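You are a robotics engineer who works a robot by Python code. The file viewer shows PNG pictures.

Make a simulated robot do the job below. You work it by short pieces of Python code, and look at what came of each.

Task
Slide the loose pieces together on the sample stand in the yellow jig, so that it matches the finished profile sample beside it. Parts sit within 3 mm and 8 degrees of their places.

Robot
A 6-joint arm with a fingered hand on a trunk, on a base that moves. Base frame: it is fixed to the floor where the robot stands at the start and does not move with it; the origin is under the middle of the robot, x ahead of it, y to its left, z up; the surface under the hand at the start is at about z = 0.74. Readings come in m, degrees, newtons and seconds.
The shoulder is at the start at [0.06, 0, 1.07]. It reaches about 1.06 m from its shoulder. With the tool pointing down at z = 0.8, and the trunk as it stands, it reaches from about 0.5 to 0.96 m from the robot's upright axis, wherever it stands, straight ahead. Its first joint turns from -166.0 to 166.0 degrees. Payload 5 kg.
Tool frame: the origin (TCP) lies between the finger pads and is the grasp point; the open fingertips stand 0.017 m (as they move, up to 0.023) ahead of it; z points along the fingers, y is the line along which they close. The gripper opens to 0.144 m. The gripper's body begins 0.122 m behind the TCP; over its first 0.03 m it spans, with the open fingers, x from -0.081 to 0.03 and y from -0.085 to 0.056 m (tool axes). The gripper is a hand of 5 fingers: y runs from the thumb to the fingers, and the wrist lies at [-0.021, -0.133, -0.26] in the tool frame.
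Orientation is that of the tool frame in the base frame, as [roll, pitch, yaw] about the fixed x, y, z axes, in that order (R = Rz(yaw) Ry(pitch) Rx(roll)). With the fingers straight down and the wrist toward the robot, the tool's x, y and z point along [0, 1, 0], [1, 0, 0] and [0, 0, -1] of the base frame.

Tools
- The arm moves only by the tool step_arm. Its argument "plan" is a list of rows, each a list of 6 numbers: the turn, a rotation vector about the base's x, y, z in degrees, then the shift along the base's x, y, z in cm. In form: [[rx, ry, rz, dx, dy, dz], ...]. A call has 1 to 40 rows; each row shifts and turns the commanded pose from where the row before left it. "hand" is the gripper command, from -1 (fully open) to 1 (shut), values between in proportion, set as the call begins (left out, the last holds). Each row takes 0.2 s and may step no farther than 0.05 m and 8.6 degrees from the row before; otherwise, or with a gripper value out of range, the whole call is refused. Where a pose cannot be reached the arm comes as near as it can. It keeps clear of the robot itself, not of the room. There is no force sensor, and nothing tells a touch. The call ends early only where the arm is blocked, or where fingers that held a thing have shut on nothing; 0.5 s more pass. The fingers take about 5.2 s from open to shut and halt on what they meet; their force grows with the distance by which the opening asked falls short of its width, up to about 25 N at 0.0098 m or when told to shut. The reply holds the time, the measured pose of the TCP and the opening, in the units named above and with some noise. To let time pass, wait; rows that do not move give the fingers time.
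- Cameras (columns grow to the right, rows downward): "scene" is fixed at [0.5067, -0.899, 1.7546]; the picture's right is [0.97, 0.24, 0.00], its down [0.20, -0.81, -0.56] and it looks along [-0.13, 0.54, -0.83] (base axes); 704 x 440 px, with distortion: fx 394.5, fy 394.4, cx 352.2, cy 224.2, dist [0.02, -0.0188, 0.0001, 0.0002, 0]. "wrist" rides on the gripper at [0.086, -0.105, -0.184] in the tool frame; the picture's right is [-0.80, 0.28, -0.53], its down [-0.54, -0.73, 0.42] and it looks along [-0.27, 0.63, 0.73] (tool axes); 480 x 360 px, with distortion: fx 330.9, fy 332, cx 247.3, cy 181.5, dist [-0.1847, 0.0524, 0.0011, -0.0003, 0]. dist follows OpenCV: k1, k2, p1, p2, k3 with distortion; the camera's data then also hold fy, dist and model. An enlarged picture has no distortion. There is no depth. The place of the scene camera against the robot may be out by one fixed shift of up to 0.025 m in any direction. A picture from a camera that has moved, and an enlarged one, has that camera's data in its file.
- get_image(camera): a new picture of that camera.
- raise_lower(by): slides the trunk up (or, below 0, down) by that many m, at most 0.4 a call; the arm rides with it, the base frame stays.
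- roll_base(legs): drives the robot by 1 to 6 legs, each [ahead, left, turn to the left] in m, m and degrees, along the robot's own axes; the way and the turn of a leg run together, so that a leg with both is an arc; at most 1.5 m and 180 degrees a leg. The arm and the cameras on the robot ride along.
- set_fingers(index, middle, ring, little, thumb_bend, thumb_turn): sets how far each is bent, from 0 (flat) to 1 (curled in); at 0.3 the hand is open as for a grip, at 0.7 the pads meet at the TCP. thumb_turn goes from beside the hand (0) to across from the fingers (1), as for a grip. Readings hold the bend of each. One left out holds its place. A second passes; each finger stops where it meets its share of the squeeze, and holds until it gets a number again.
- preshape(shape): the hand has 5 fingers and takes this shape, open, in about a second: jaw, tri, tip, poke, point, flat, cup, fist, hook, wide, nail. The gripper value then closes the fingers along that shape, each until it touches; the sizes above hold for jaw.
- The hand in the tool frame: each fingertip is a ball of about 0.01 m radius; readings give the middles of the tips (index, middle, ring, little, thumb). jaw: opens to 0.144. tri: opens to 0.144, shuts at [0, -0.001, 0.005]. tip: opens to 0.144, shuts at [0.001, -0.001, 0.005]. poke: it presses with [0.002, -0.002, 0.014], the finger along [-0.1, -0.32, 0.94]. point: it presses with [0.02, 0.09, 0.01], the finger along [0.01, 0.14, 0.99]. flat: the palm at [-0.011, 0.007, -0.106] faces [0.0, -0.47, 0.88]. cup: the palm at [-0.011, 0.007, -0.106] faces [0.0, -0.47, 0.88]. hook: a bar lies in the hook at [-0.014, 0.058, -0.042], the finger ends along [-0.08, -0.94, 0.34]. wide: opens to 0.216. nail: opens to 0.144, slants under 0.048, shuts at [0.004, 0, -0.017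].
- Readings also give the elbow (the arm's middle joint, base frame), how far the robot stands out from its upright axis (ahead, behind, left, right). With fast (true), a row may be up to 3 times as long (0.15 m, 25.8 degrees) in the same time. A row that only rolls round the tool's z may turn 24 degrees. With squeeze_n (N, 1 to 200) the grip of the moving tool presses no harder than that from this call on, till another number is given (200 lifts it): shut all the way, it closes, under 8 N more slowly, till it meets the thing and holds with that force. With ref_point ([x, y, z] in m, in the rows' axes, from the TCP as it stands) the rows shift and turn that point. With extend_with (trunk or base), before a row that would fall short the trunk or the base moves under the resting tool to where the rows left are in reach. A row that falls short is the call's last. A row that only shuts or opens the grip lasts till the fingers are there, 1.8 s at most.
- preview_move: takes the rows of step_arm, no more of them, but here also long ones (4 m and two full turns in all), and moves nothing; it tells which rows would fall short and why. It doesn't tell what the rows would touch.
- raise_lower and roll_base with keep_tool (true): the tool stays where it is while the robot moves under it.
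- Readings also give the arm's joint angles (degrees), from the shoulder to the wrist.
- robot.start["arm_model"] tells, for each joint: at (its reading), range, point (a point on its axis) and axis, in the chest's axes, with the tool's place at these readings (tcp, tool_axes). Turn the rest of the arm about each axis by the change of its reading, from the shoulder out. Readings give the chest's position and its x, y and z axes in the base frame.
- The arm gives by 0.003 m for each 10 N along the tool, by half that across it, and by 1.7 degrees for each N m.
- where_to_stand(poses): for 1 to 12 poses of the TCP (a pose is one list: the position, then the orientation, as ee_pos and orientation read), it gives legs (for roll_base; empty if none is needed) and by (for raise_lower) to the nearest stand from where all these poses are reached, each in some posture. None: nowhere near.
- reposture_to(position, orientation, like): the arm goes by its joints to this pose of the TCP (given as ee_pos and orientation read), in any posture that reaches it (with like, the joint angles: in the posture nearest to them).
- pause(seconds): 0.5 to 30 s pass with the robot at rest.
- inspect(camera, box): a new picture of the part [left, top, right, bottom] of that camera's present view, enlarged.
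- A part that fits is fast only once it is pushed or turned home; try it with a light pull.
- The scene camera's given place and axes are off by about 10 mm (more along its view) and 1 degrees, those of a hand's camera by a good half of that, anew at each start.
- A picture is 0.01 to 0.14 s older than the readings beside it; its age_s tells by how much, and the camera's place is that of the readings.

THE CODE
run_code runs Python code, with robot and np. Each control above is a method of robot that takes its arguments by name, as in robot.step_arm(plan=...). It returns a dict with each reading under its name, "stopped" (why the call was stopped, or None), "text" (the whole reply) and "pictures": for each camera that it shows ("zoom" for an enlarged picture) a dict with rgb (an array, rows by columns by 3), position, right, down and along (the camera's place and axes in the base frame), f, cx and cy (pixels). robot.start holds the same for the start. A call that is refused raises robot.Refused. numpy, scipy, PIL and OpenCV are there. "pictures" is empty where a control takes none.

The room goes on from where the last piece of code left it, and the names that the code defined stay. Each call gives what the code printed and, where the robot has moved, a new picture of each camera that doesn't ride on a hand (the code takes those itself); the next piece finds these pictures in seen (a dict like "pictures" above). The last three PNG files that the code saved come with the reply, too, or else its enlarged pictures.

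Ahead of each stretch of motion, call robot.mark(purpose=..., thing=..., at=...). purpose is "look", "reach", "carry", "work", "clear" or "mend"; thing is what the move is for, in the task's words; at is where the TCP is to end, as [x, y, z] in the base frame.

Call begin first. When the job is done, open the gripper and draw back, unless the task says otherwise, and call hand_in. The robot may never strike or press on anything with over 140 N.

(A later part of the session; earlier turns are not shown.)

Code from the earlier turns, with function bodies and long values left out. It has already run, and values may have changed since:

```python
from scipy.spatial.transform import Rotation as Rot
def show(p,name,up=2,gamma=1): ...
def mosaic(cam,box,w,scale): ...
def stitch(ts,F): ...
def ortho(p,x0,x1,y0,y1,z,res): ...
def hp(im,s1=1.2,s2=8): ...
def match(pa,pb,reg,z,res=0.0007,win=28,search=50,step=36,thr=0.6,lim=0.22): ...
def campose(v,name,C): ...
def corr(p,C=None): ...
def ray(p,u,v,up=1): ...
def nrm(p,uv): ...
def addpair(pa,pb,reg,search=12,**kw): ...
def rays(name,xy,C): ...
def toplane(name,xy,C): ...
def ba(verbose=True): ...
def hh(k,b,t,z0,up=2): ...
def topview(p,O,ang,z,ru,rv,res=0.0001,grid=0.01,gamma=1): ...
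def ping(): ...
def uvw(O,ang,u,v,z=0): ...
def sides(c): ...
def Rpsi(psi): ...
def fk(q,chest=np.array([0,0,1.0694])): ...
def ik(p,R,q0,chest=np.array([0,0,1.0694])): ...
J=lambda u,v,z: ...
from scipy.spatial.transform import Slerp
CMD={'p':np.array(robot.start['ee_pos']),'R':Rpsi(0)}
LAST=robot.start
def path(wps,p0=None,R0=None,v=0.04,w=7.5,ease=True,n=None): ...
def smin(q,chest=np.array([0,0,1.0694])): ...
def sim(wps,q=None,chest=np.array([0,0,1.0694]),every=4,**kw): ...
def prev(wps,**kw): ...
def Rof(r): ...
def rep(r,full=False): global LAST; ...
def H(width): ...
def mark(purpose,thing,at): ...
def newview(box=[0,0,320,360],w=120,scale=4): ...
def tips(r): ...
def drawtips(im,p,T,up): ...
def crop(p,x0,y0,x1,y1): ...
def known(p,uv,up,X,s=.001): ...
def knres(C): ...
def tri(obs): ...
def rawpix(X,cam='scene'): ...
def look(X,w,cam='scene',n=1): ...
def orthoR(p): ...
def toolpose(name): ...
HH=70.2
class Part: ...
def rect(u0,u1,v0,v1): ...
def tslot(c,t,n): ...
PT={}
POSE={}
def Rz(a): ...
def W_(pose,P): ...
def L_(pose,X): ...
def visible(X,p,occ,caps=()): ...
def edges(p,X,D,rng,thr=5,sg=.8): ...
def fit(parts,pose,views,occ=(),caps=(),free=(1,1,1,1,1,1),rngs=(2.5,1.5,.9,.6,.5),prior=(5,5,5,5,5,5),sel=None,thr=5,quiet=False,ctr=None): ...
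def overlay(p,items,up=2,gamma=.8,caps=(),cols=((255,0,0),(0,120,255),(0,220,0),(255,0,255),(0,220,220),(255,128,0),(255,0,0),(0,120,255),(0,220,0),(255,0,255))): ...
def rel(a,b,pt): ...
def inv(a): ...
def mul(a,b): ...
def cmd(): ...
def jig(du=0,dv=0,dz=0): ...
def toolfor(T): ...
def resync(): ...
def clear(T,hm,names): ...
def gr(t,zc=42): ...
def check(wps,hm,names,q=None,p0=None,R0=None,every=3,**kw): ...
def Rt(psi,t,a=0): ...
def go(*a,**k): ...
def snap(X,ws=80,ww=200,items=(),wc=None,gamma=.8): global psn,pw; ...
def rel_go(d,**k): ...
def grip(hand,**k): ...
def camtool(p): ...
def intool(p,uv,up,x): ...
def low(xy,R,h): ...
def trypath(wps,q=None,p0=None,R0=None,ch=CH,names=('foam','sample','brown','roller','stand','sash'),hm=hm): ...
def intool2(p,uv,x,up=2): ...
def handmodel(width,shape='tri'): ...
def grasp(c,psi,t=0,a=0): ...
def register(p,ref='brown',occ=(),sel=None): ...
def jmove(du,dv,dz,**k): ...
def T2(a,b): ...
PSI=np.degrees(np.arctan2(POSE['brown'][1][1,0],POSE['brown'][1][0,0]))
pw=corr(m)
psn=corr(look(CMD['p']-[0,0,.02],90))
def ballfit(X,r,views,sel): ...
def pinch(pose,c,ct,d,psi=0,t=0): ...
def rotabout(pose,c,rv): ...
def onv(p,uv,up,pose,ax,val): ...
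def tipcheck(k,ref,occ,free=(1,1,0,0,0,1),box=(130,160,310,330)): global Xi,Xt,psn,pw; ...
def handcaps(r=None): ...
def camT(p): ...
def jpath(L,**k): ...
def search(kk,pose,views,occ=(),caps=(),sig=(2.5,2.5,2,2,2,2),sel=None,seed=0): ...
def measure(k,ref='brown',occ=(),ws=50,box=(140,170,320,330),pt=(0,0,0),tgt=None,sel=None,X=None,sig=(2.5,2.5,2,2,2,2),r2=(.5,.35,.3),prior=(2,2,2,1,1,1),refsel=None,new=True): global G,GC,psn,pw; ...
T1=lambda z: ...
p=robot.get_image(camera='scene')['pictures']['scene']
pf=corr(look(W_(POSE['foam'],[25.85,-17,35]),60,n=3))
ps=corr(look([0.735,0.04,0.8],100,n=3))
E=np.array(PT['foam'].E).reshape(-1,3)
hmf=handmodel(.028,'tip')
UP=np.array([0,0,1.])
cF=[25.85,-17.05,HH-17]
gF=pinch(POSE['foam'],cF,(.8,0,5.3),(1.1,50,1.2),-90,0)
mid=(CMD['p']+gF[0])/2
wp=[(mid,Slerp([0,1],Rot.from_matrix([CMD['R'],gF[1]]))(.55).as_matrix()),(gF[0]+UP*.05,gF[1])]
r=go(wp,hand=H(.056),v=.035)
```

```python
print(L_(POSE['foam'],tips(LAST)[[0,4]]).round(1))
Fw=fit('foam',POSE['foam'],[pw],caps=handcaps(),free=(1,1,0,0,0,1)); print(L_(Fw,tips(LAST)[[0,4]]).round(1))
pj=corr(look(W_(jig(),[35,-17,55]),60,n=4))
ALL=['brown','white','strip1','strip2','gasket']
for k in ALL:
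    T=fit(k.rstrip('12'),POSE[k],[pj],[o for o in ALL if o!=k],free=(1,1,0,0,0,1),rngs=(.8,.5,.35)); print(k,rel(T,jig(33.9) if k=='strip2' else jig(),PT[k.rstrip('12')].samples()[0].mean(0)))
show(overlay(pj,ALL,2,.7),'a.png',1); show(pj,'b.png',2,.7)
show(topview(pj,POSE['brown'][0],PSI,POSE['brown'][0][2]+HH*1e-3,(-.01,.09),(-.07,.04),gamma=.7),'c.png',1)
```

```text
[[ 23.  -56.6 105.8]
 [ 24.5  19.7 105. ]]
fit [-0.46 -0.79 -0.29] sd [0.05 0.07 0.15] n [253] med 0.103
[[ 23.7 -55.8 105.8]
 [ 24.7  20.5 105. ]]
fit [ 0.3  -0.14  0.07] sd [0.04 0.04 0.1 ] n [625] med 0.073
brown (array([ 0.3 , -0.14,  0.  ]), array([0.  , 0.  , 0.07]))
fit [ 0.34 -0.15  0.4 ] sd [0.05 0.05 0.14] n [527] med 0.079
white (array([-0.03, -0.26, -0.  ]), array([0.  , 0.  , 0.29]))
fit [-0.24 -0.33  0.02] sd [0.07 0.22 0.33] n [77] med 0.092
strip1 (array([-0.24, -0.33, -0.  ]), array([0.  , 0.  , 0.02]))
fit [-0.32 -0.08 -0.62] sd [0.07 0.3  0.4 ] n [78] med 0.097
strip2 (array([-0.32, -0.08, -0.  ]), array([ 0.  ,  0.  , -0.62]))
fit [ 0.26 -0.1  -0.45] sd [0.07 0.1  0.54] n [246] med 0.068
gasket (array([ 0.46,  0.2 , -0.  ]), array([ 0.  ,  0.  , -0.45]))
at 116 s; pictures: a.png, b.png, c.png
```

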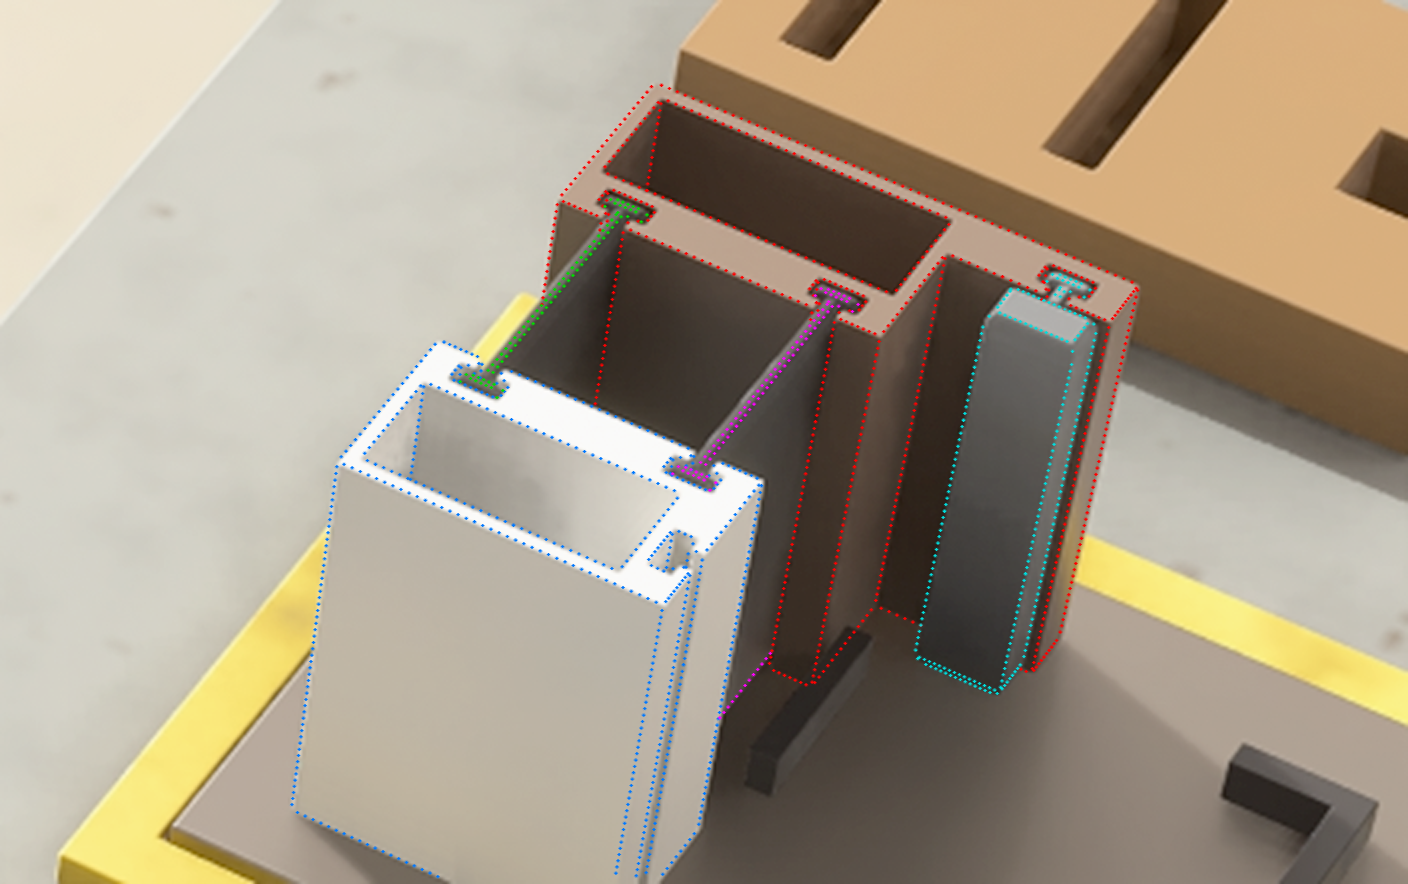

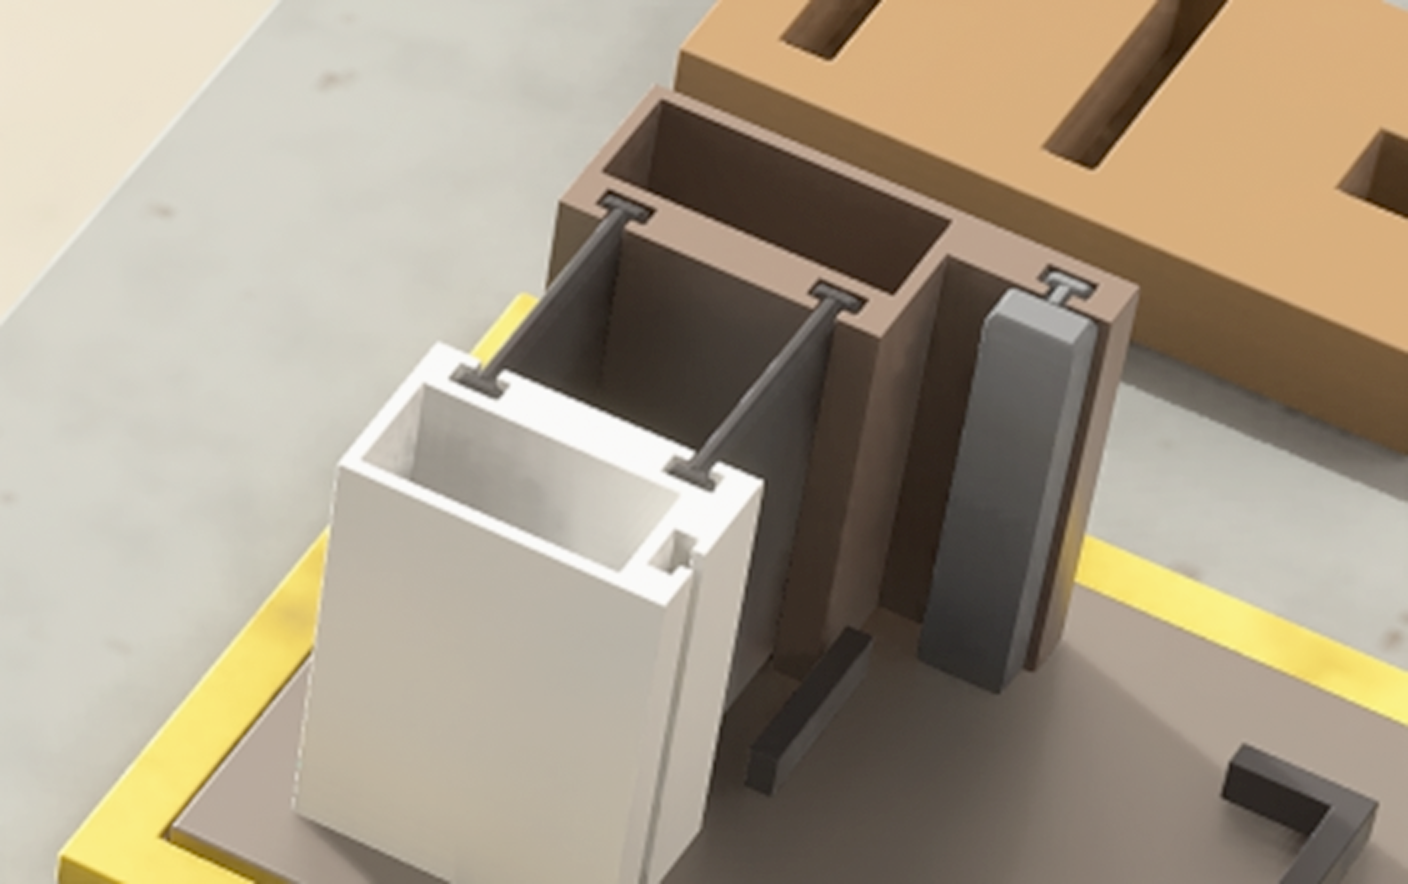

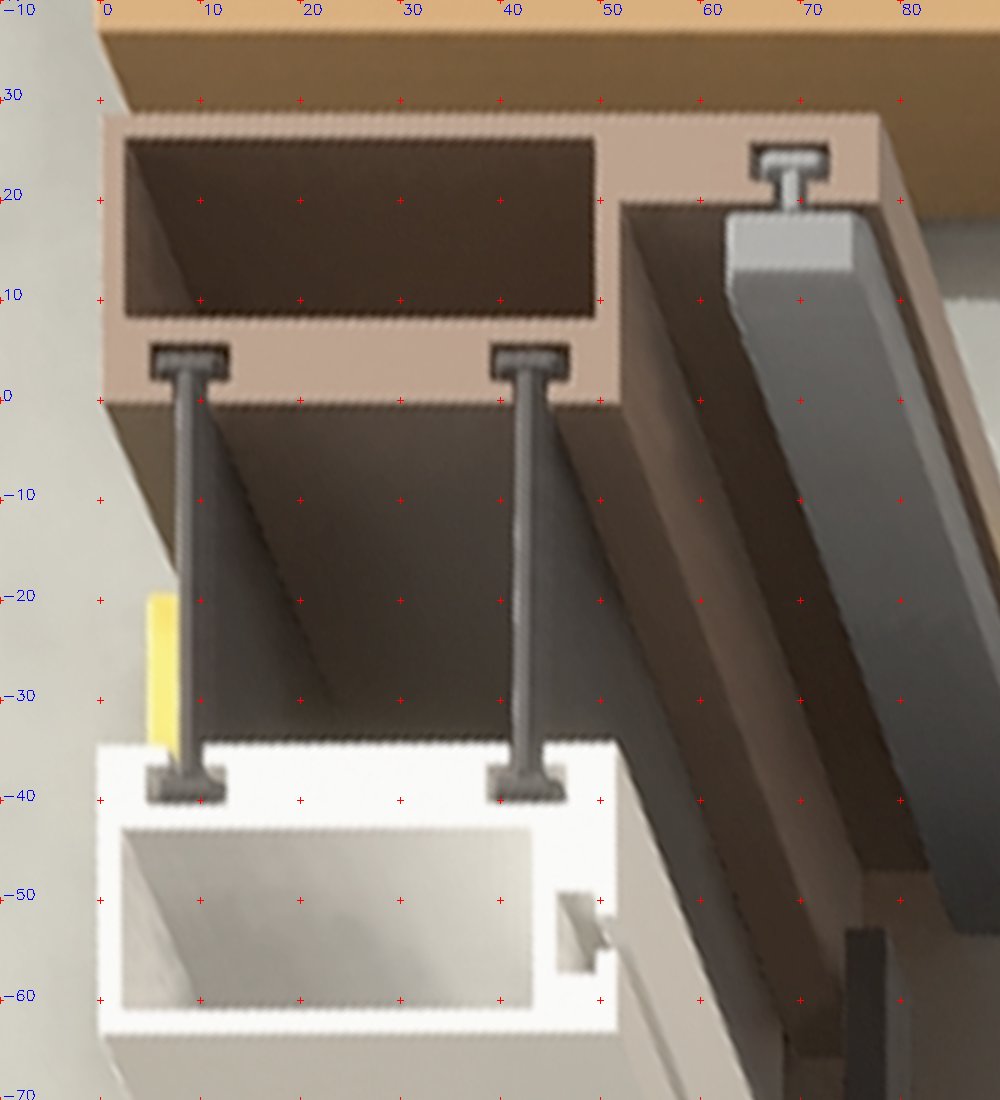

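```python
POSE['foam']=fit('foam',POSE['foam'],[pw,psn],caps=handcaps(),free=(1,1,0,0,0,1))
gF=pinch(POSE['foam'],cF,(.4,0,5.0),(.5,50,1.0),-90,0)
r=go([(gF[0]+POSE['foam'][1]@[.0006,.0008,-.0005],gF[1])],v=.014)
print(r['fingertips'],L_(POSE['foam'],tips(LAST)[[0,4]]).round(1))
snap(W_(POSE['foam'],[25.85,-17,45]),80,220,['foam'])
```

```text
fit [-0.32 -0.8  -0.01] sd [0.04 0.07 0.08] n [254, 213] med 0.138
t 117.7 pos [0.7119, -0.2476, 0.7987] err mm [-0.5 -0.   1.4] deg [-0.18  0.18  0.11] grip 0.0526 stopped None
[[-0.0001, 0.0377, 0.0052], [-0.0117, -0.0055, -0.0672], [-0.0352, -0.0098, -0.0786], [-0.0533, -0.011, -0.0881], [0.0002, -0.0386, 0.0042]] [[ 25.2 -53.9  54.8]
 [ 26.1  22.4  54. ]]
at 118 s; pictures: scene, a.png, b.png
```

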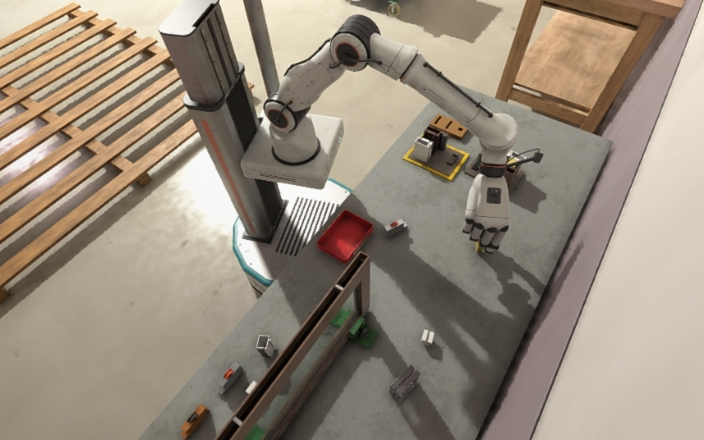

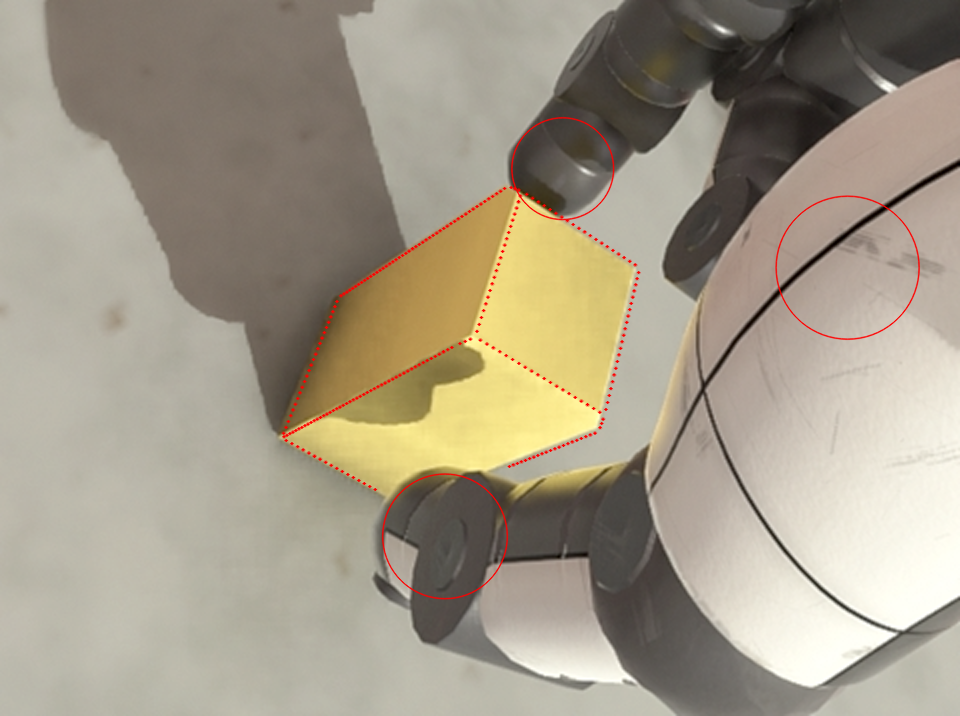

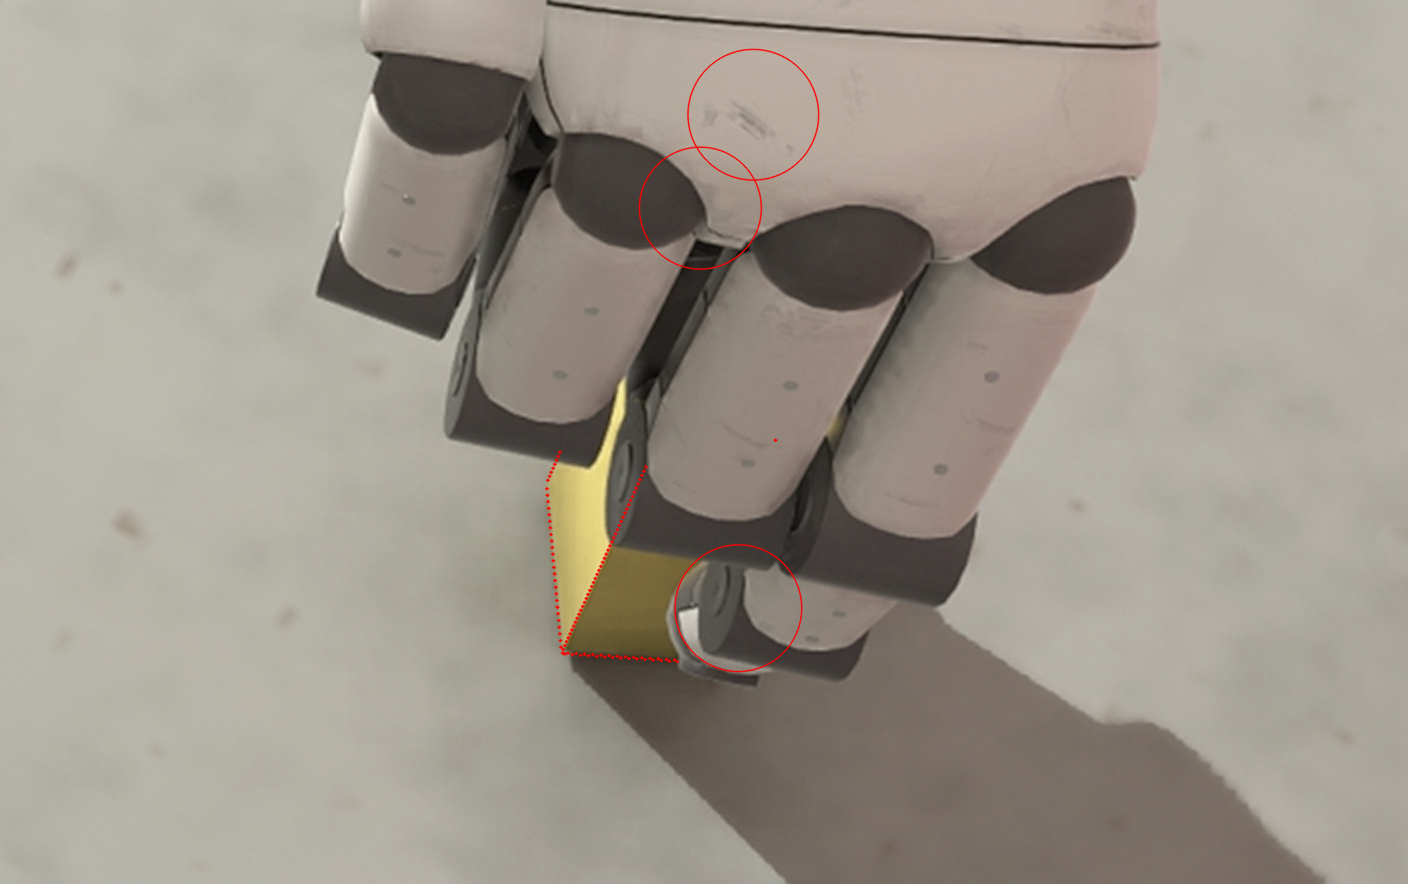

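```python
r=grip(1,squeeze_n=5)
print(r['text'][:300])
G=mul(inv(cmd()),POSE['foam']); GC=None
snap(W_(POSE['foam'],[25.85,-17,45]),80,220,['foam'])
```

```text
t 119.4 pos [0.7119, -0.248, 0.799] err mm [-0.5 -0.4  1.7] deg [-0.18  0.18  0.11] grip 0.0262 stopped None
[[0.0009, 0.0207, 0.0052], [-0.0116, -0.0054, -0.0751], [-0.0358, -0.01, -0.0864], [-0.0509, -0.0099, -0.0945], [-0.0003, -0.0286, 0.0036]] [0.63, 0.97, 0.99, 1.0, 0.61, 1.0]
time_s: 119.4
ee_pos: [0.7119, -0.248, 0.799]
orientation: [178.7, 0.2, 7.9]
grip_width: 0.0262
shape: tip
bend: [0.63, 0.97, 0.99, 1.0, 0.61, 1.0]
fingertips: [[0.0009, 0.0207, 0.0052], [-0.0116, -0.0054, -0.0751], [-0.0358, -0.01, -0.0864], [-0.0509, -0.0099, -0.0945], [-0.0003, -0.0286, 0.0036]]
at 119 s; pictures: scene, a.png, b.png
```

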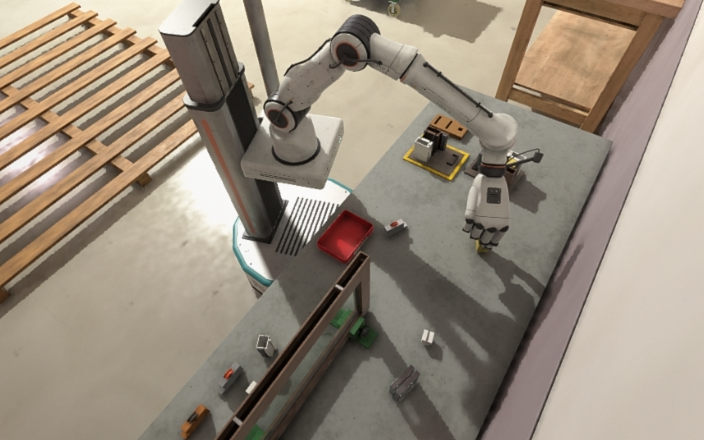

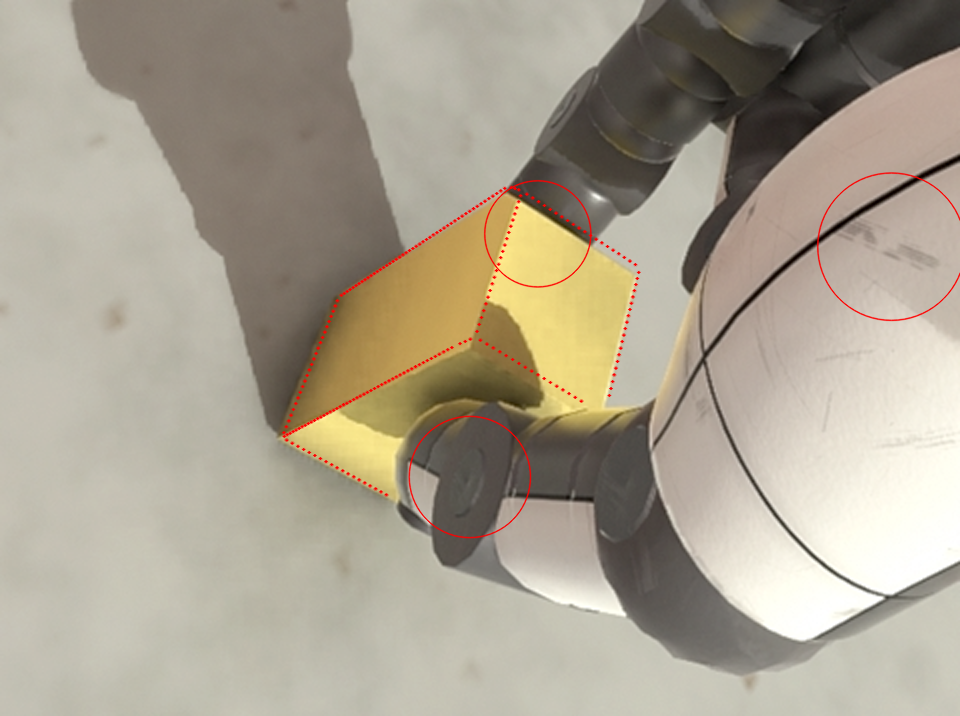

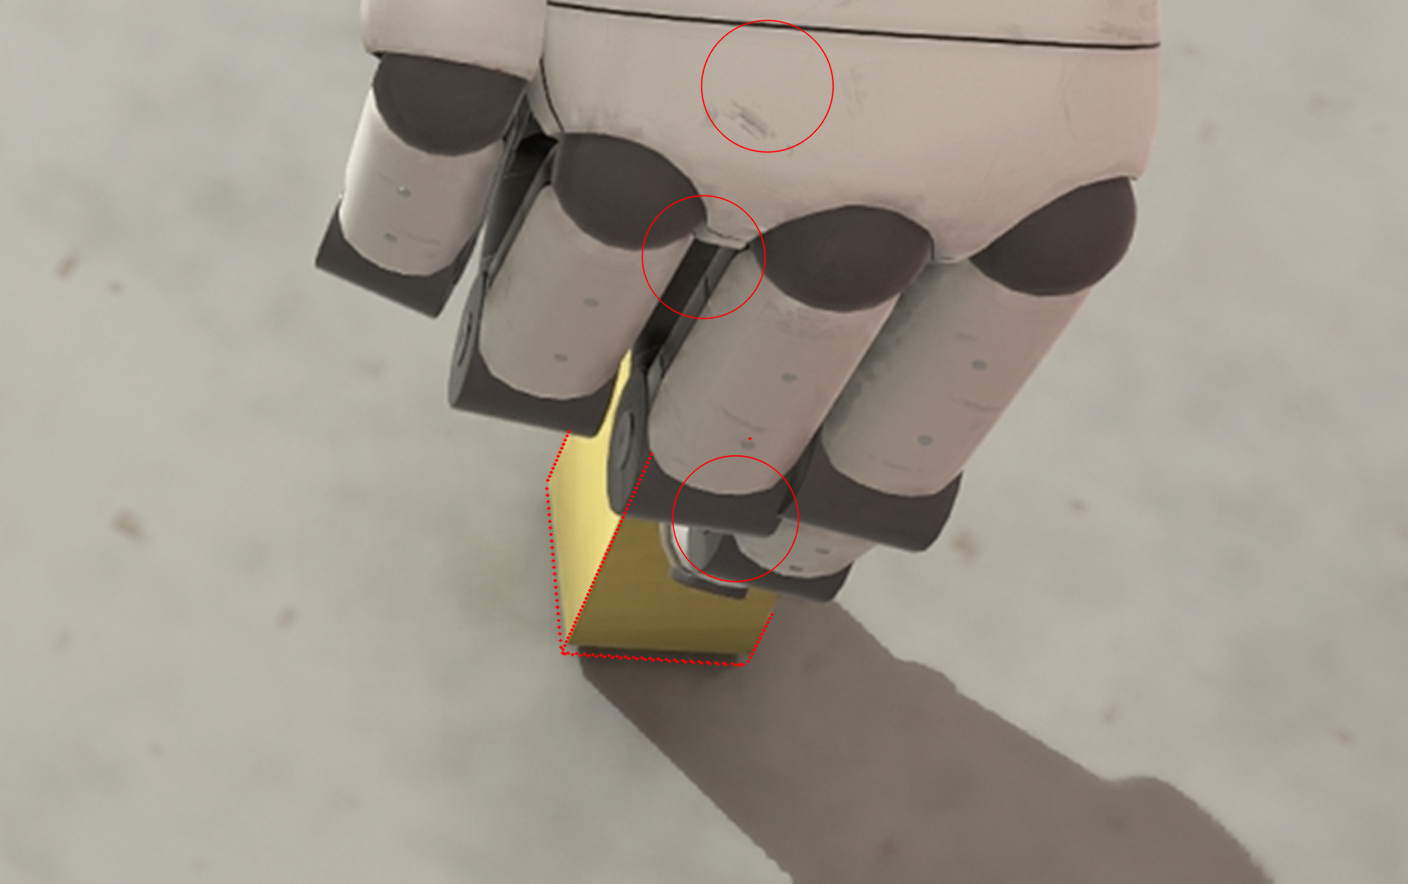

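```python
mark('carry','foam core',toolfor(jig(0,0,32))[0])
r=rel_go([0,0,20],v=.008)
print(r['fingertips'])
POSE['foam']=mul(cmd(),G)
pw=corr(mosaic('wrist',(130,170,310,330),100,4.5)); psn=corr(look(W_(POSE['foam'],[25.85,-17,30]),55,n=3)); caps=handcaps()
POSE['foam']=search('foam',POSE['foam'],[pw,psn],(),caps)
POSE['foam']=fit('foam',POSE['foam'],[pw,psn],(),caps,rngs=(1,.6,.4),thr=3)
G=mul(inv(cmd()),POSE['foam']); GC=mul(inv(camT(pw)),POSE['foam'])
print(Rot.from_matrix(POSE['foam'][1]).as_euler('xyz',degrees=True))
show(overlay(pw,['foam'],1.5,1,caps),'a.png',1); show(overlay(psn,['foam'],2,1,caps),'b.png',1)
```

```text
t 120.5 pos [0.7138, -0.2471, 0.8166] err mm [ 1.4  0.5 -0.7] deg [-0.18  0.18  0.11] grip 0.0262 stopped None
[[0.001, 0.0211, 0.0065], [-0.0118, -0.0039, -0.0797], [-0.0363, -0.0083, -0.0908], [-0.0519, -0.0085, -0.0975], [-0.0003, -0.0286, 0.0036]]
search [ 1.51  3.74  0.65 -1.79 -0.48  0.97] 0.645
fit [ 0.22 -0.05 -0.05  0.29 -0.26  0.27] sd [0.05 0.07 0.14 0.16 0.13 0.19] n [169, 119] med 0.108
[-1.5078 -0.7156  9.6248]
at 121 s; pictures: scene, a.png, b.png
```

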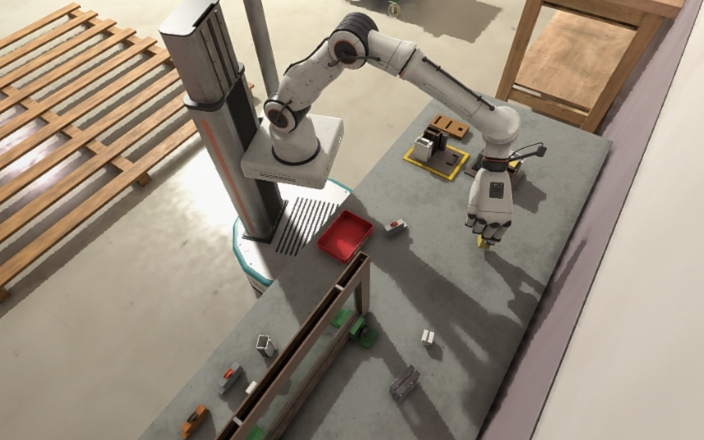

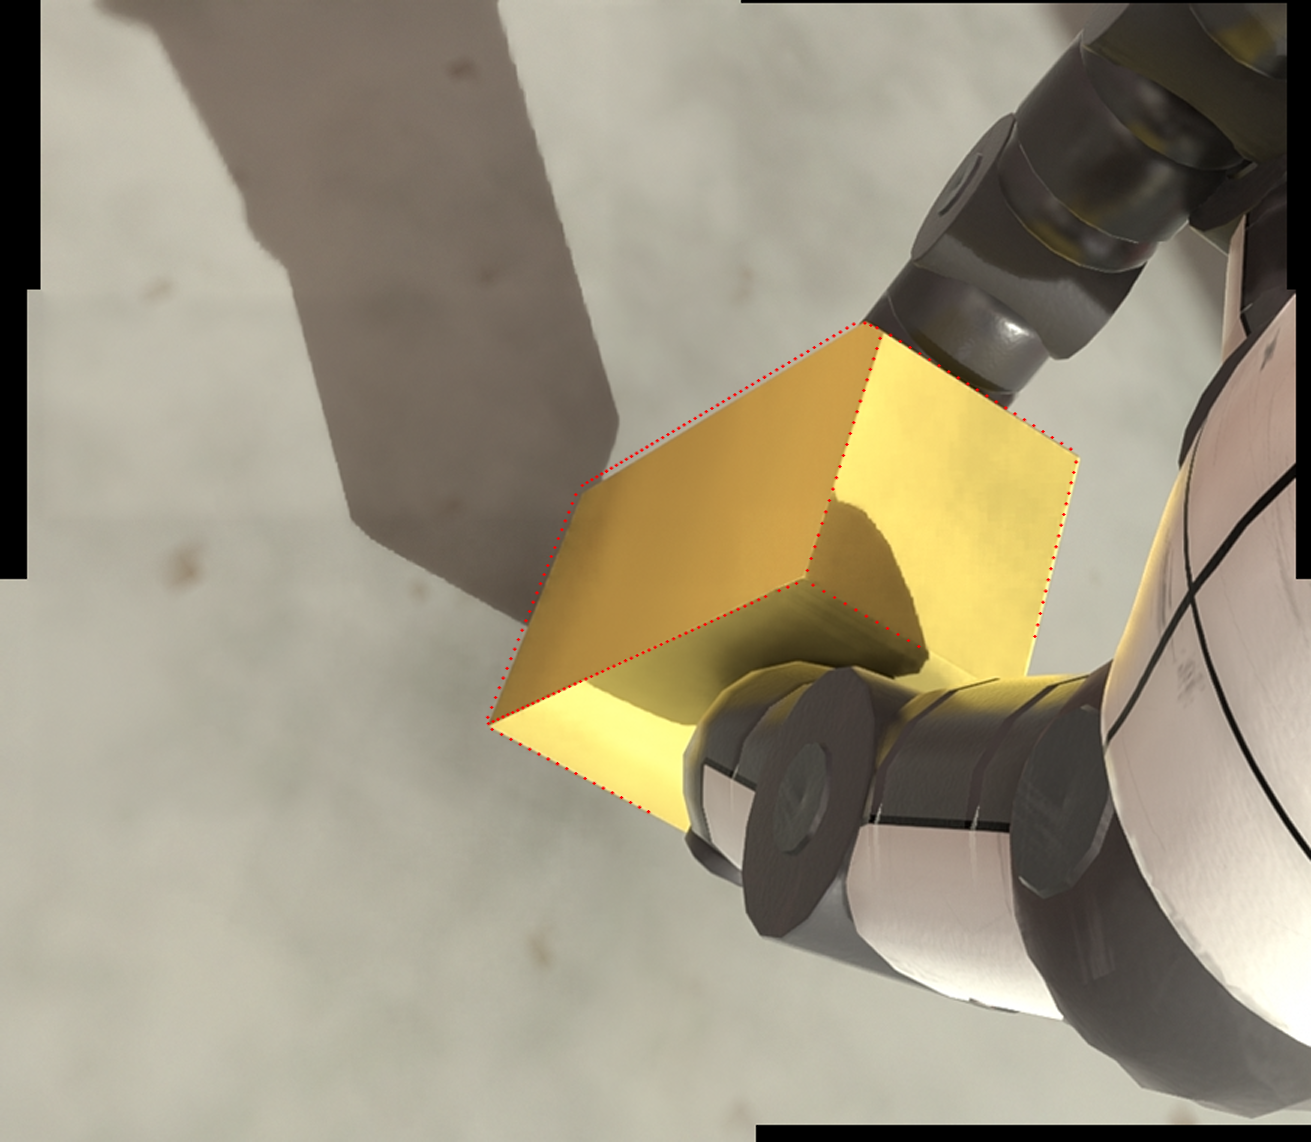

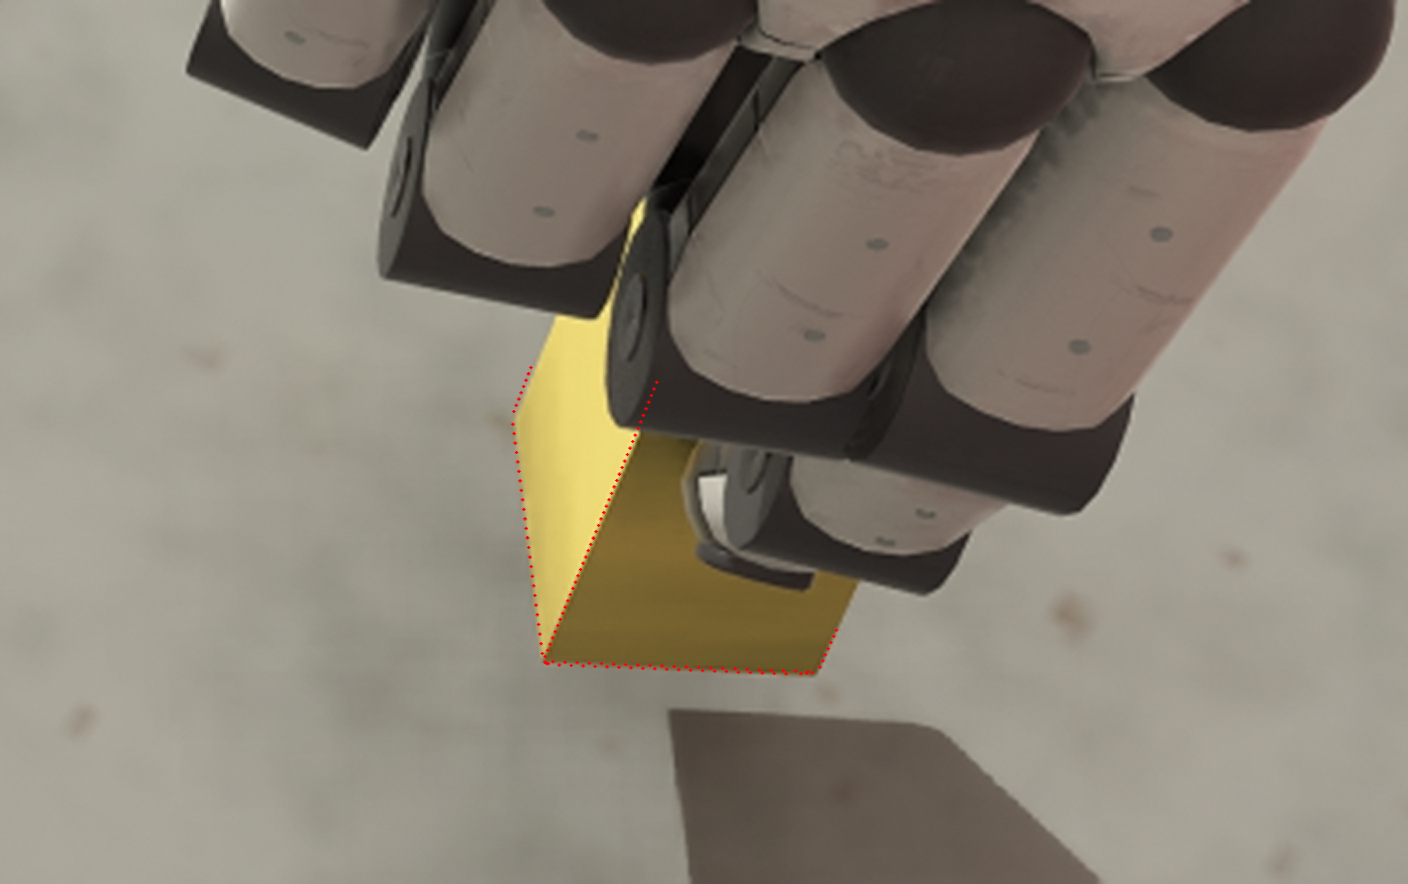

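```python
for a,b in((30,32.8),(30,32),(30.5,32),(29.5,32),(30,31),(31,31),(32.8,30)):
    PT['tmp']=Part().cbox(25.85-a/2,25.85+a/2,-17.05-b/2,-17.05+b/2,i=1.5,c=3)
    print(a,b,end=' '); T=fit('tmp',POSE['foam'],[pw,psn],(),caps,rngs=(2,1.5,1,1),thr=3)
    print(a,b,end=' '); T=fit('tmp',POSE['foam'],[pw],(),caps,rngs=(2,1.5,1,1),thr=3)
T=fit('foam',POSE['foam'],[pw,psn],(),caps,rngs=(2,1.5,1,1),thr=3)
show(overlay(pw,[('foam',T)],1.5,1,caps),'a.png',1); show(overlay(psn,[('foam',T)],2,1,caps),'b.png',1); ping()
```

```text
30 32.8 fit [-0.07  0.03  0.14 -0.18  0.06 -0.14] sd [0.04 0.05 0.11 0.12 0.1  0.13] n [215, 129] med 0.171
30 32.8 fit [-0.75 -0.17 -0.61  0.07  0.37 -0.99] sd [0.16 0.21 0.39 0.13 0.1  0.13] n [215] med 0.046
30 32 fit [-0.17 -0.12 -0.27  0.35 -0.12  0.65] sd [0.05 0.06 0.15 0.2  0.16 0.12] n [217, 130] med 0.225
30 32 fit [ 0.12  0.88  1.31 -0.03  0.57 -0.47] sd [0.17 0.22 0.41 0.14 0.09 0.12] n [215] med 0.044
30.5 32 fit [-0.13 -0.09 -0.3   0.46 -0.33  1.09] sd [0.06 0.06 0.14 0.16 0.14 0.13] n [211, 132] med 0.267
30.5 32 fit [-0.24  0.73  1.    0.04  0.52 -0.42] sd [0.27 0.36 0.7  0.19 0.12 0.16] n [215] med 0.038
29.5 32 fit [-0.18 -0.12 -0.32  0.19  0.15  0.15] sd [0.04 0.06 0.15 0.21 0.13 0.1 ] n [217, 125] med 0.164
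29.5 32 fit [ 0.92  1.62  2.83 -0.34  0.73 -0.72] sd [0.15 0.19 0.35 0.12 0.09 0.12] n [215] med 0.043
30 31 fit [-0.39 -0.45 -0.28  0.21  0.01  1.64] sd [0.06 0.07 0.18 0.28 0.18 0.11] n [199, 125] med 0.195
30 31 fit [ 2.51  3.96  7.35 -0.86  1.22 -0.4 ] sd [0.23 0.31 0.6  0.16 0.11 0.15] n [203] med 0.043
31 31 fit [-0.3  -0.25 -0.98  1.6  -1.18  2.48] sd [0.07 0.08 0.17 0.21 0.19 0.13] n [187, 121] med 0.335
31 31 fit [ 2.1   4.09  7.61 -0.93  1.25 -0.45] sd [0.22 0.3  0.57 0.15 0.1  0.15] n [196] med 0.043
32.8 30 fit [-2.23 -1.16 -0.42 -0.25  0.62  2.79] sd [0.07 0.09 0.22 0.27 0.2  0.14] n [166, 60] med 0.114
32.8 30 fit [ 3.32  6.82 12.9  -1.61  1.82 -0.26] sd [0.23 0.31 0.59 0.14 0.11 0.16] n [193] med 0.057
fit [-0.07  0.04  0.14 -0.18  0.06 -0.16] sd [0.04 0.05 0.11 0.12 0.1  0.13] n [216, 130] med 0.176
at 121 s; pictures: a.png, b.png
```

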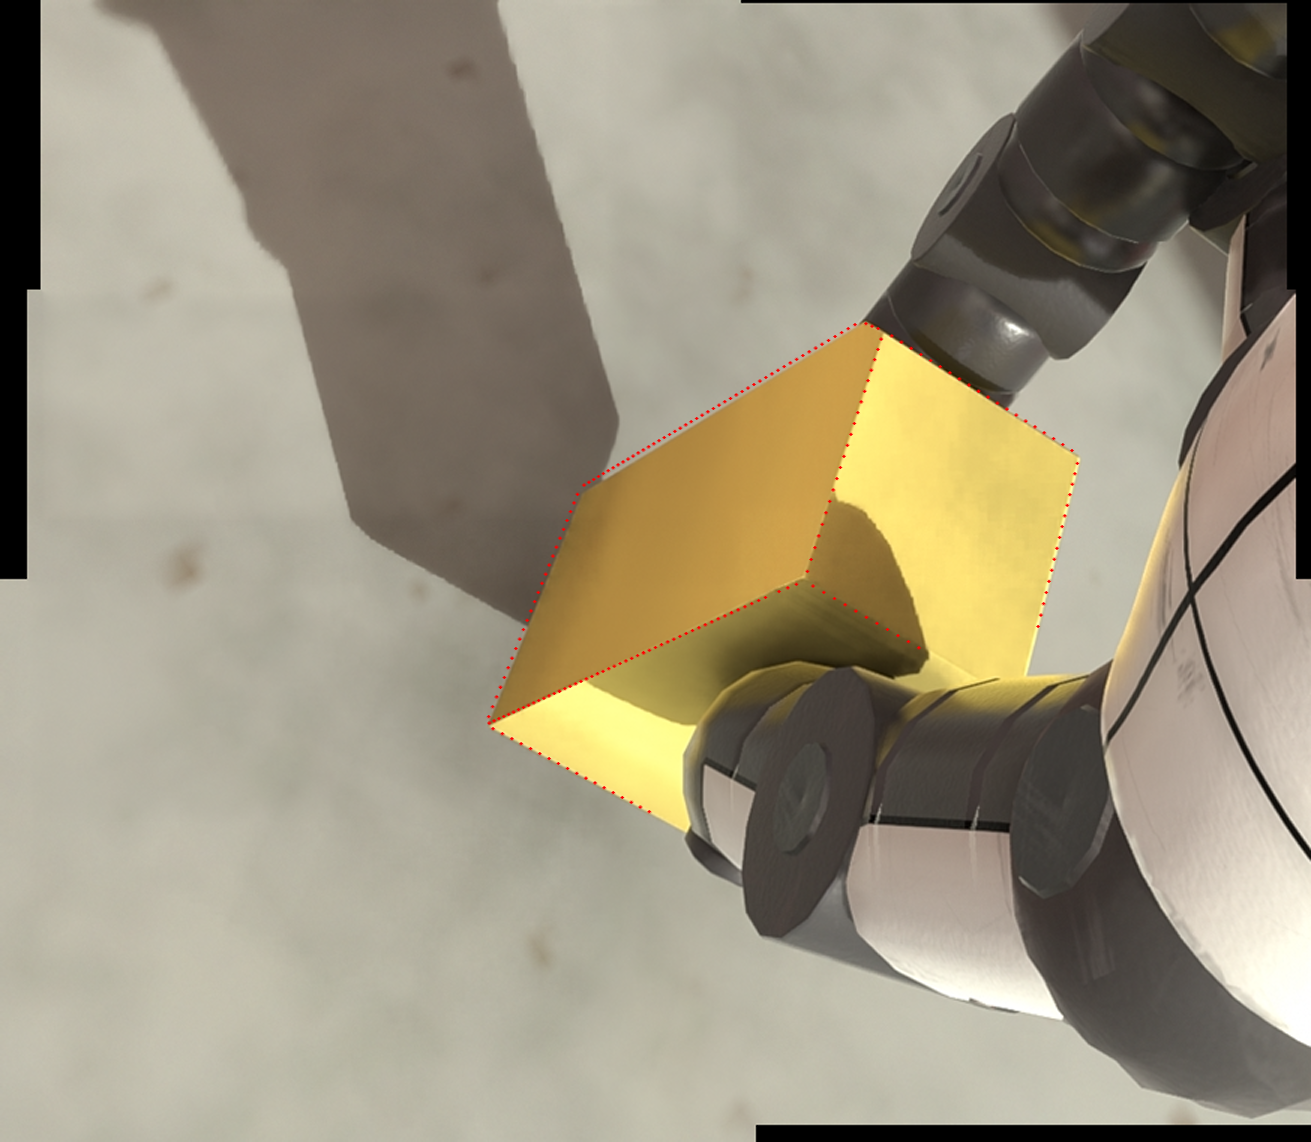

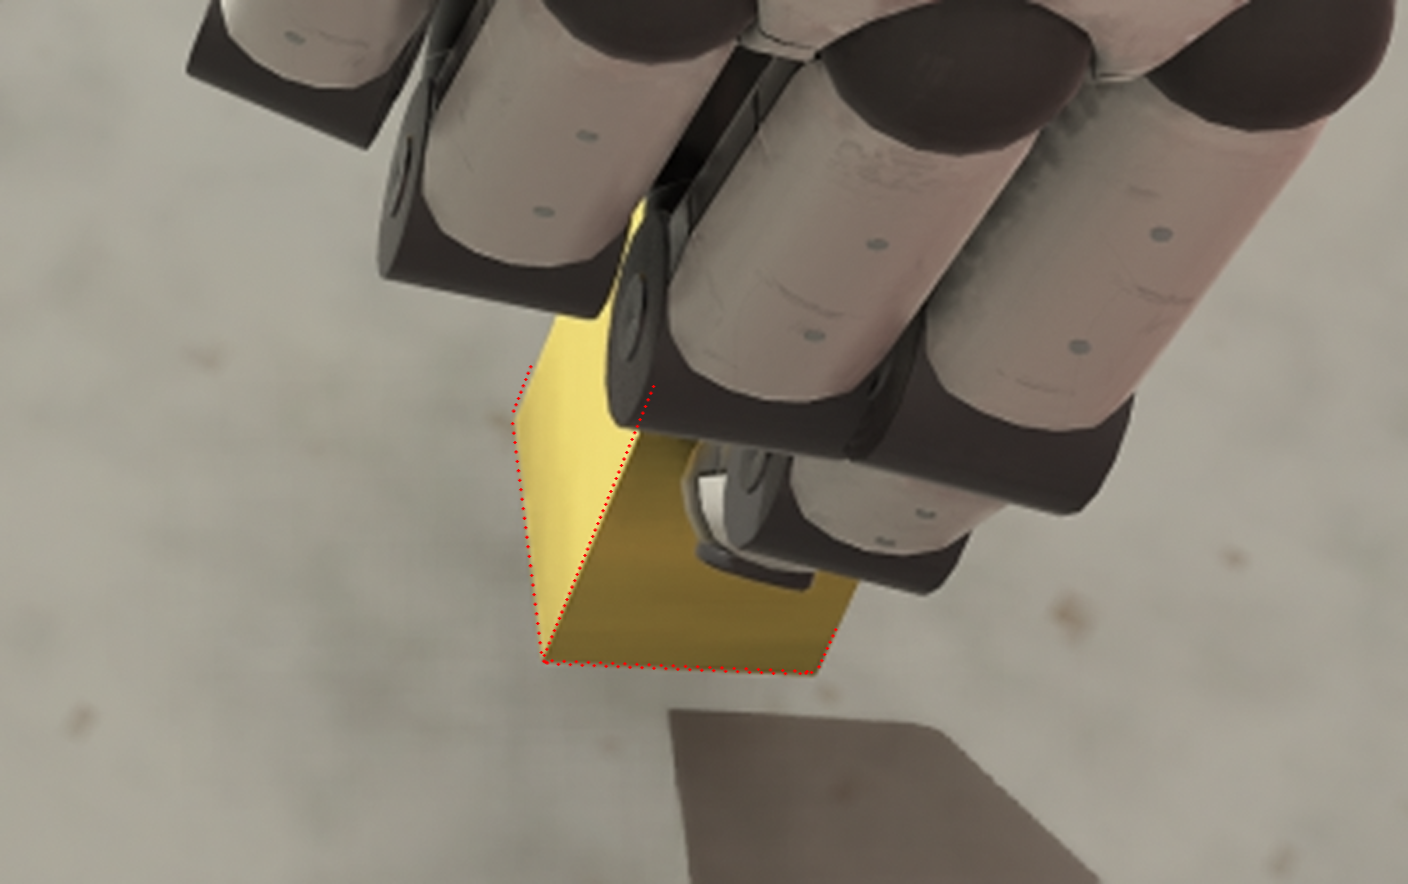

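```python
POSE['foam']=fit('foam',POSE['foam'],[pw],(),caps,rngs=(2,1,.6,.4),thr=3,prior=(1,1,1,2,2,2))
GC=mul(inv(camT(pw)),POSE['foam']); G=mul(inv((np.array(LAST['ee_pos']),CMD['R'])),POSE['foam'])
T1=toolfor(jig(-.3,-.1,HH+7))
sl=Slerp([0,1],Rot.from_matrix([CMD['R'],T1[1]]))
def lerp(t,z):
    p=CMD['p']*(1-t)+T1[0]*t; p[2]=z; return (p,sl(min(1,t*1.1)).as_matrix())
wp=[lerp(.25,T1[0][2]-.025),lerp(.62,T1[0][2]+.012),lerp(.9,T1[0][2]+.01),T1]
print(trypath(wp,names=('sample','roller','sash','brown'),hm=handmodel(.03,'tip')))
r=go(wp,v=.018,w=5)
print(r['fingertips'])
OCC=('brown','white','strip1','strip2','gasket')
measure('foam','brown',OCC,ws=60,box=(120,150,330,340),pt=[(25.85,-17.05,0)])
```

```text
fit [-0.74 -0.13 -0.55  0.04  0.37 -1.05] sd [0.2  0.27 0.49 0.17 0.14 0.16] n [215] med 0.043
(array([-26.,  16.,   0.,  99., -62., 115., 103.]), np.float64(0.31), 5, {})
t 126.3 pos [0.5017, 0.0971, 0.8838] err mm [ 0.5 -0.7  1.5] deg [0.16 0.16 0.2 ] grip 0.0262 stopped None
[[0.001, 0.0211, 0.0065], [-0.0118, -0.0039, -0.0797], [-0.0363, -0.0083, -0.0908], [-0.0519, -0.0085, -0.0975], [-0.0003, -0.0286, 0.0036]]
fit [-1.06 -1.17  0.03] sd [0.07 0.07 0.25] n [614] med 0.06
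search [0.05 0.07 0.07 0.07 0.09 0.13] 0.696
fit [ 0.04  0.11  0.31 -0.1  -0.04  0.06] sd [0.05 0.05 0.07 0.1  0.11 0.14] n [218, 222] med 0.069
foam [ 25.85 -17.05   0.  ] vs place (array([ 2.87, -0.02, 77.09]), array([0.21, 0.07, 0.34]))
at 126 s; pictures: scene, a.png, b.png
```

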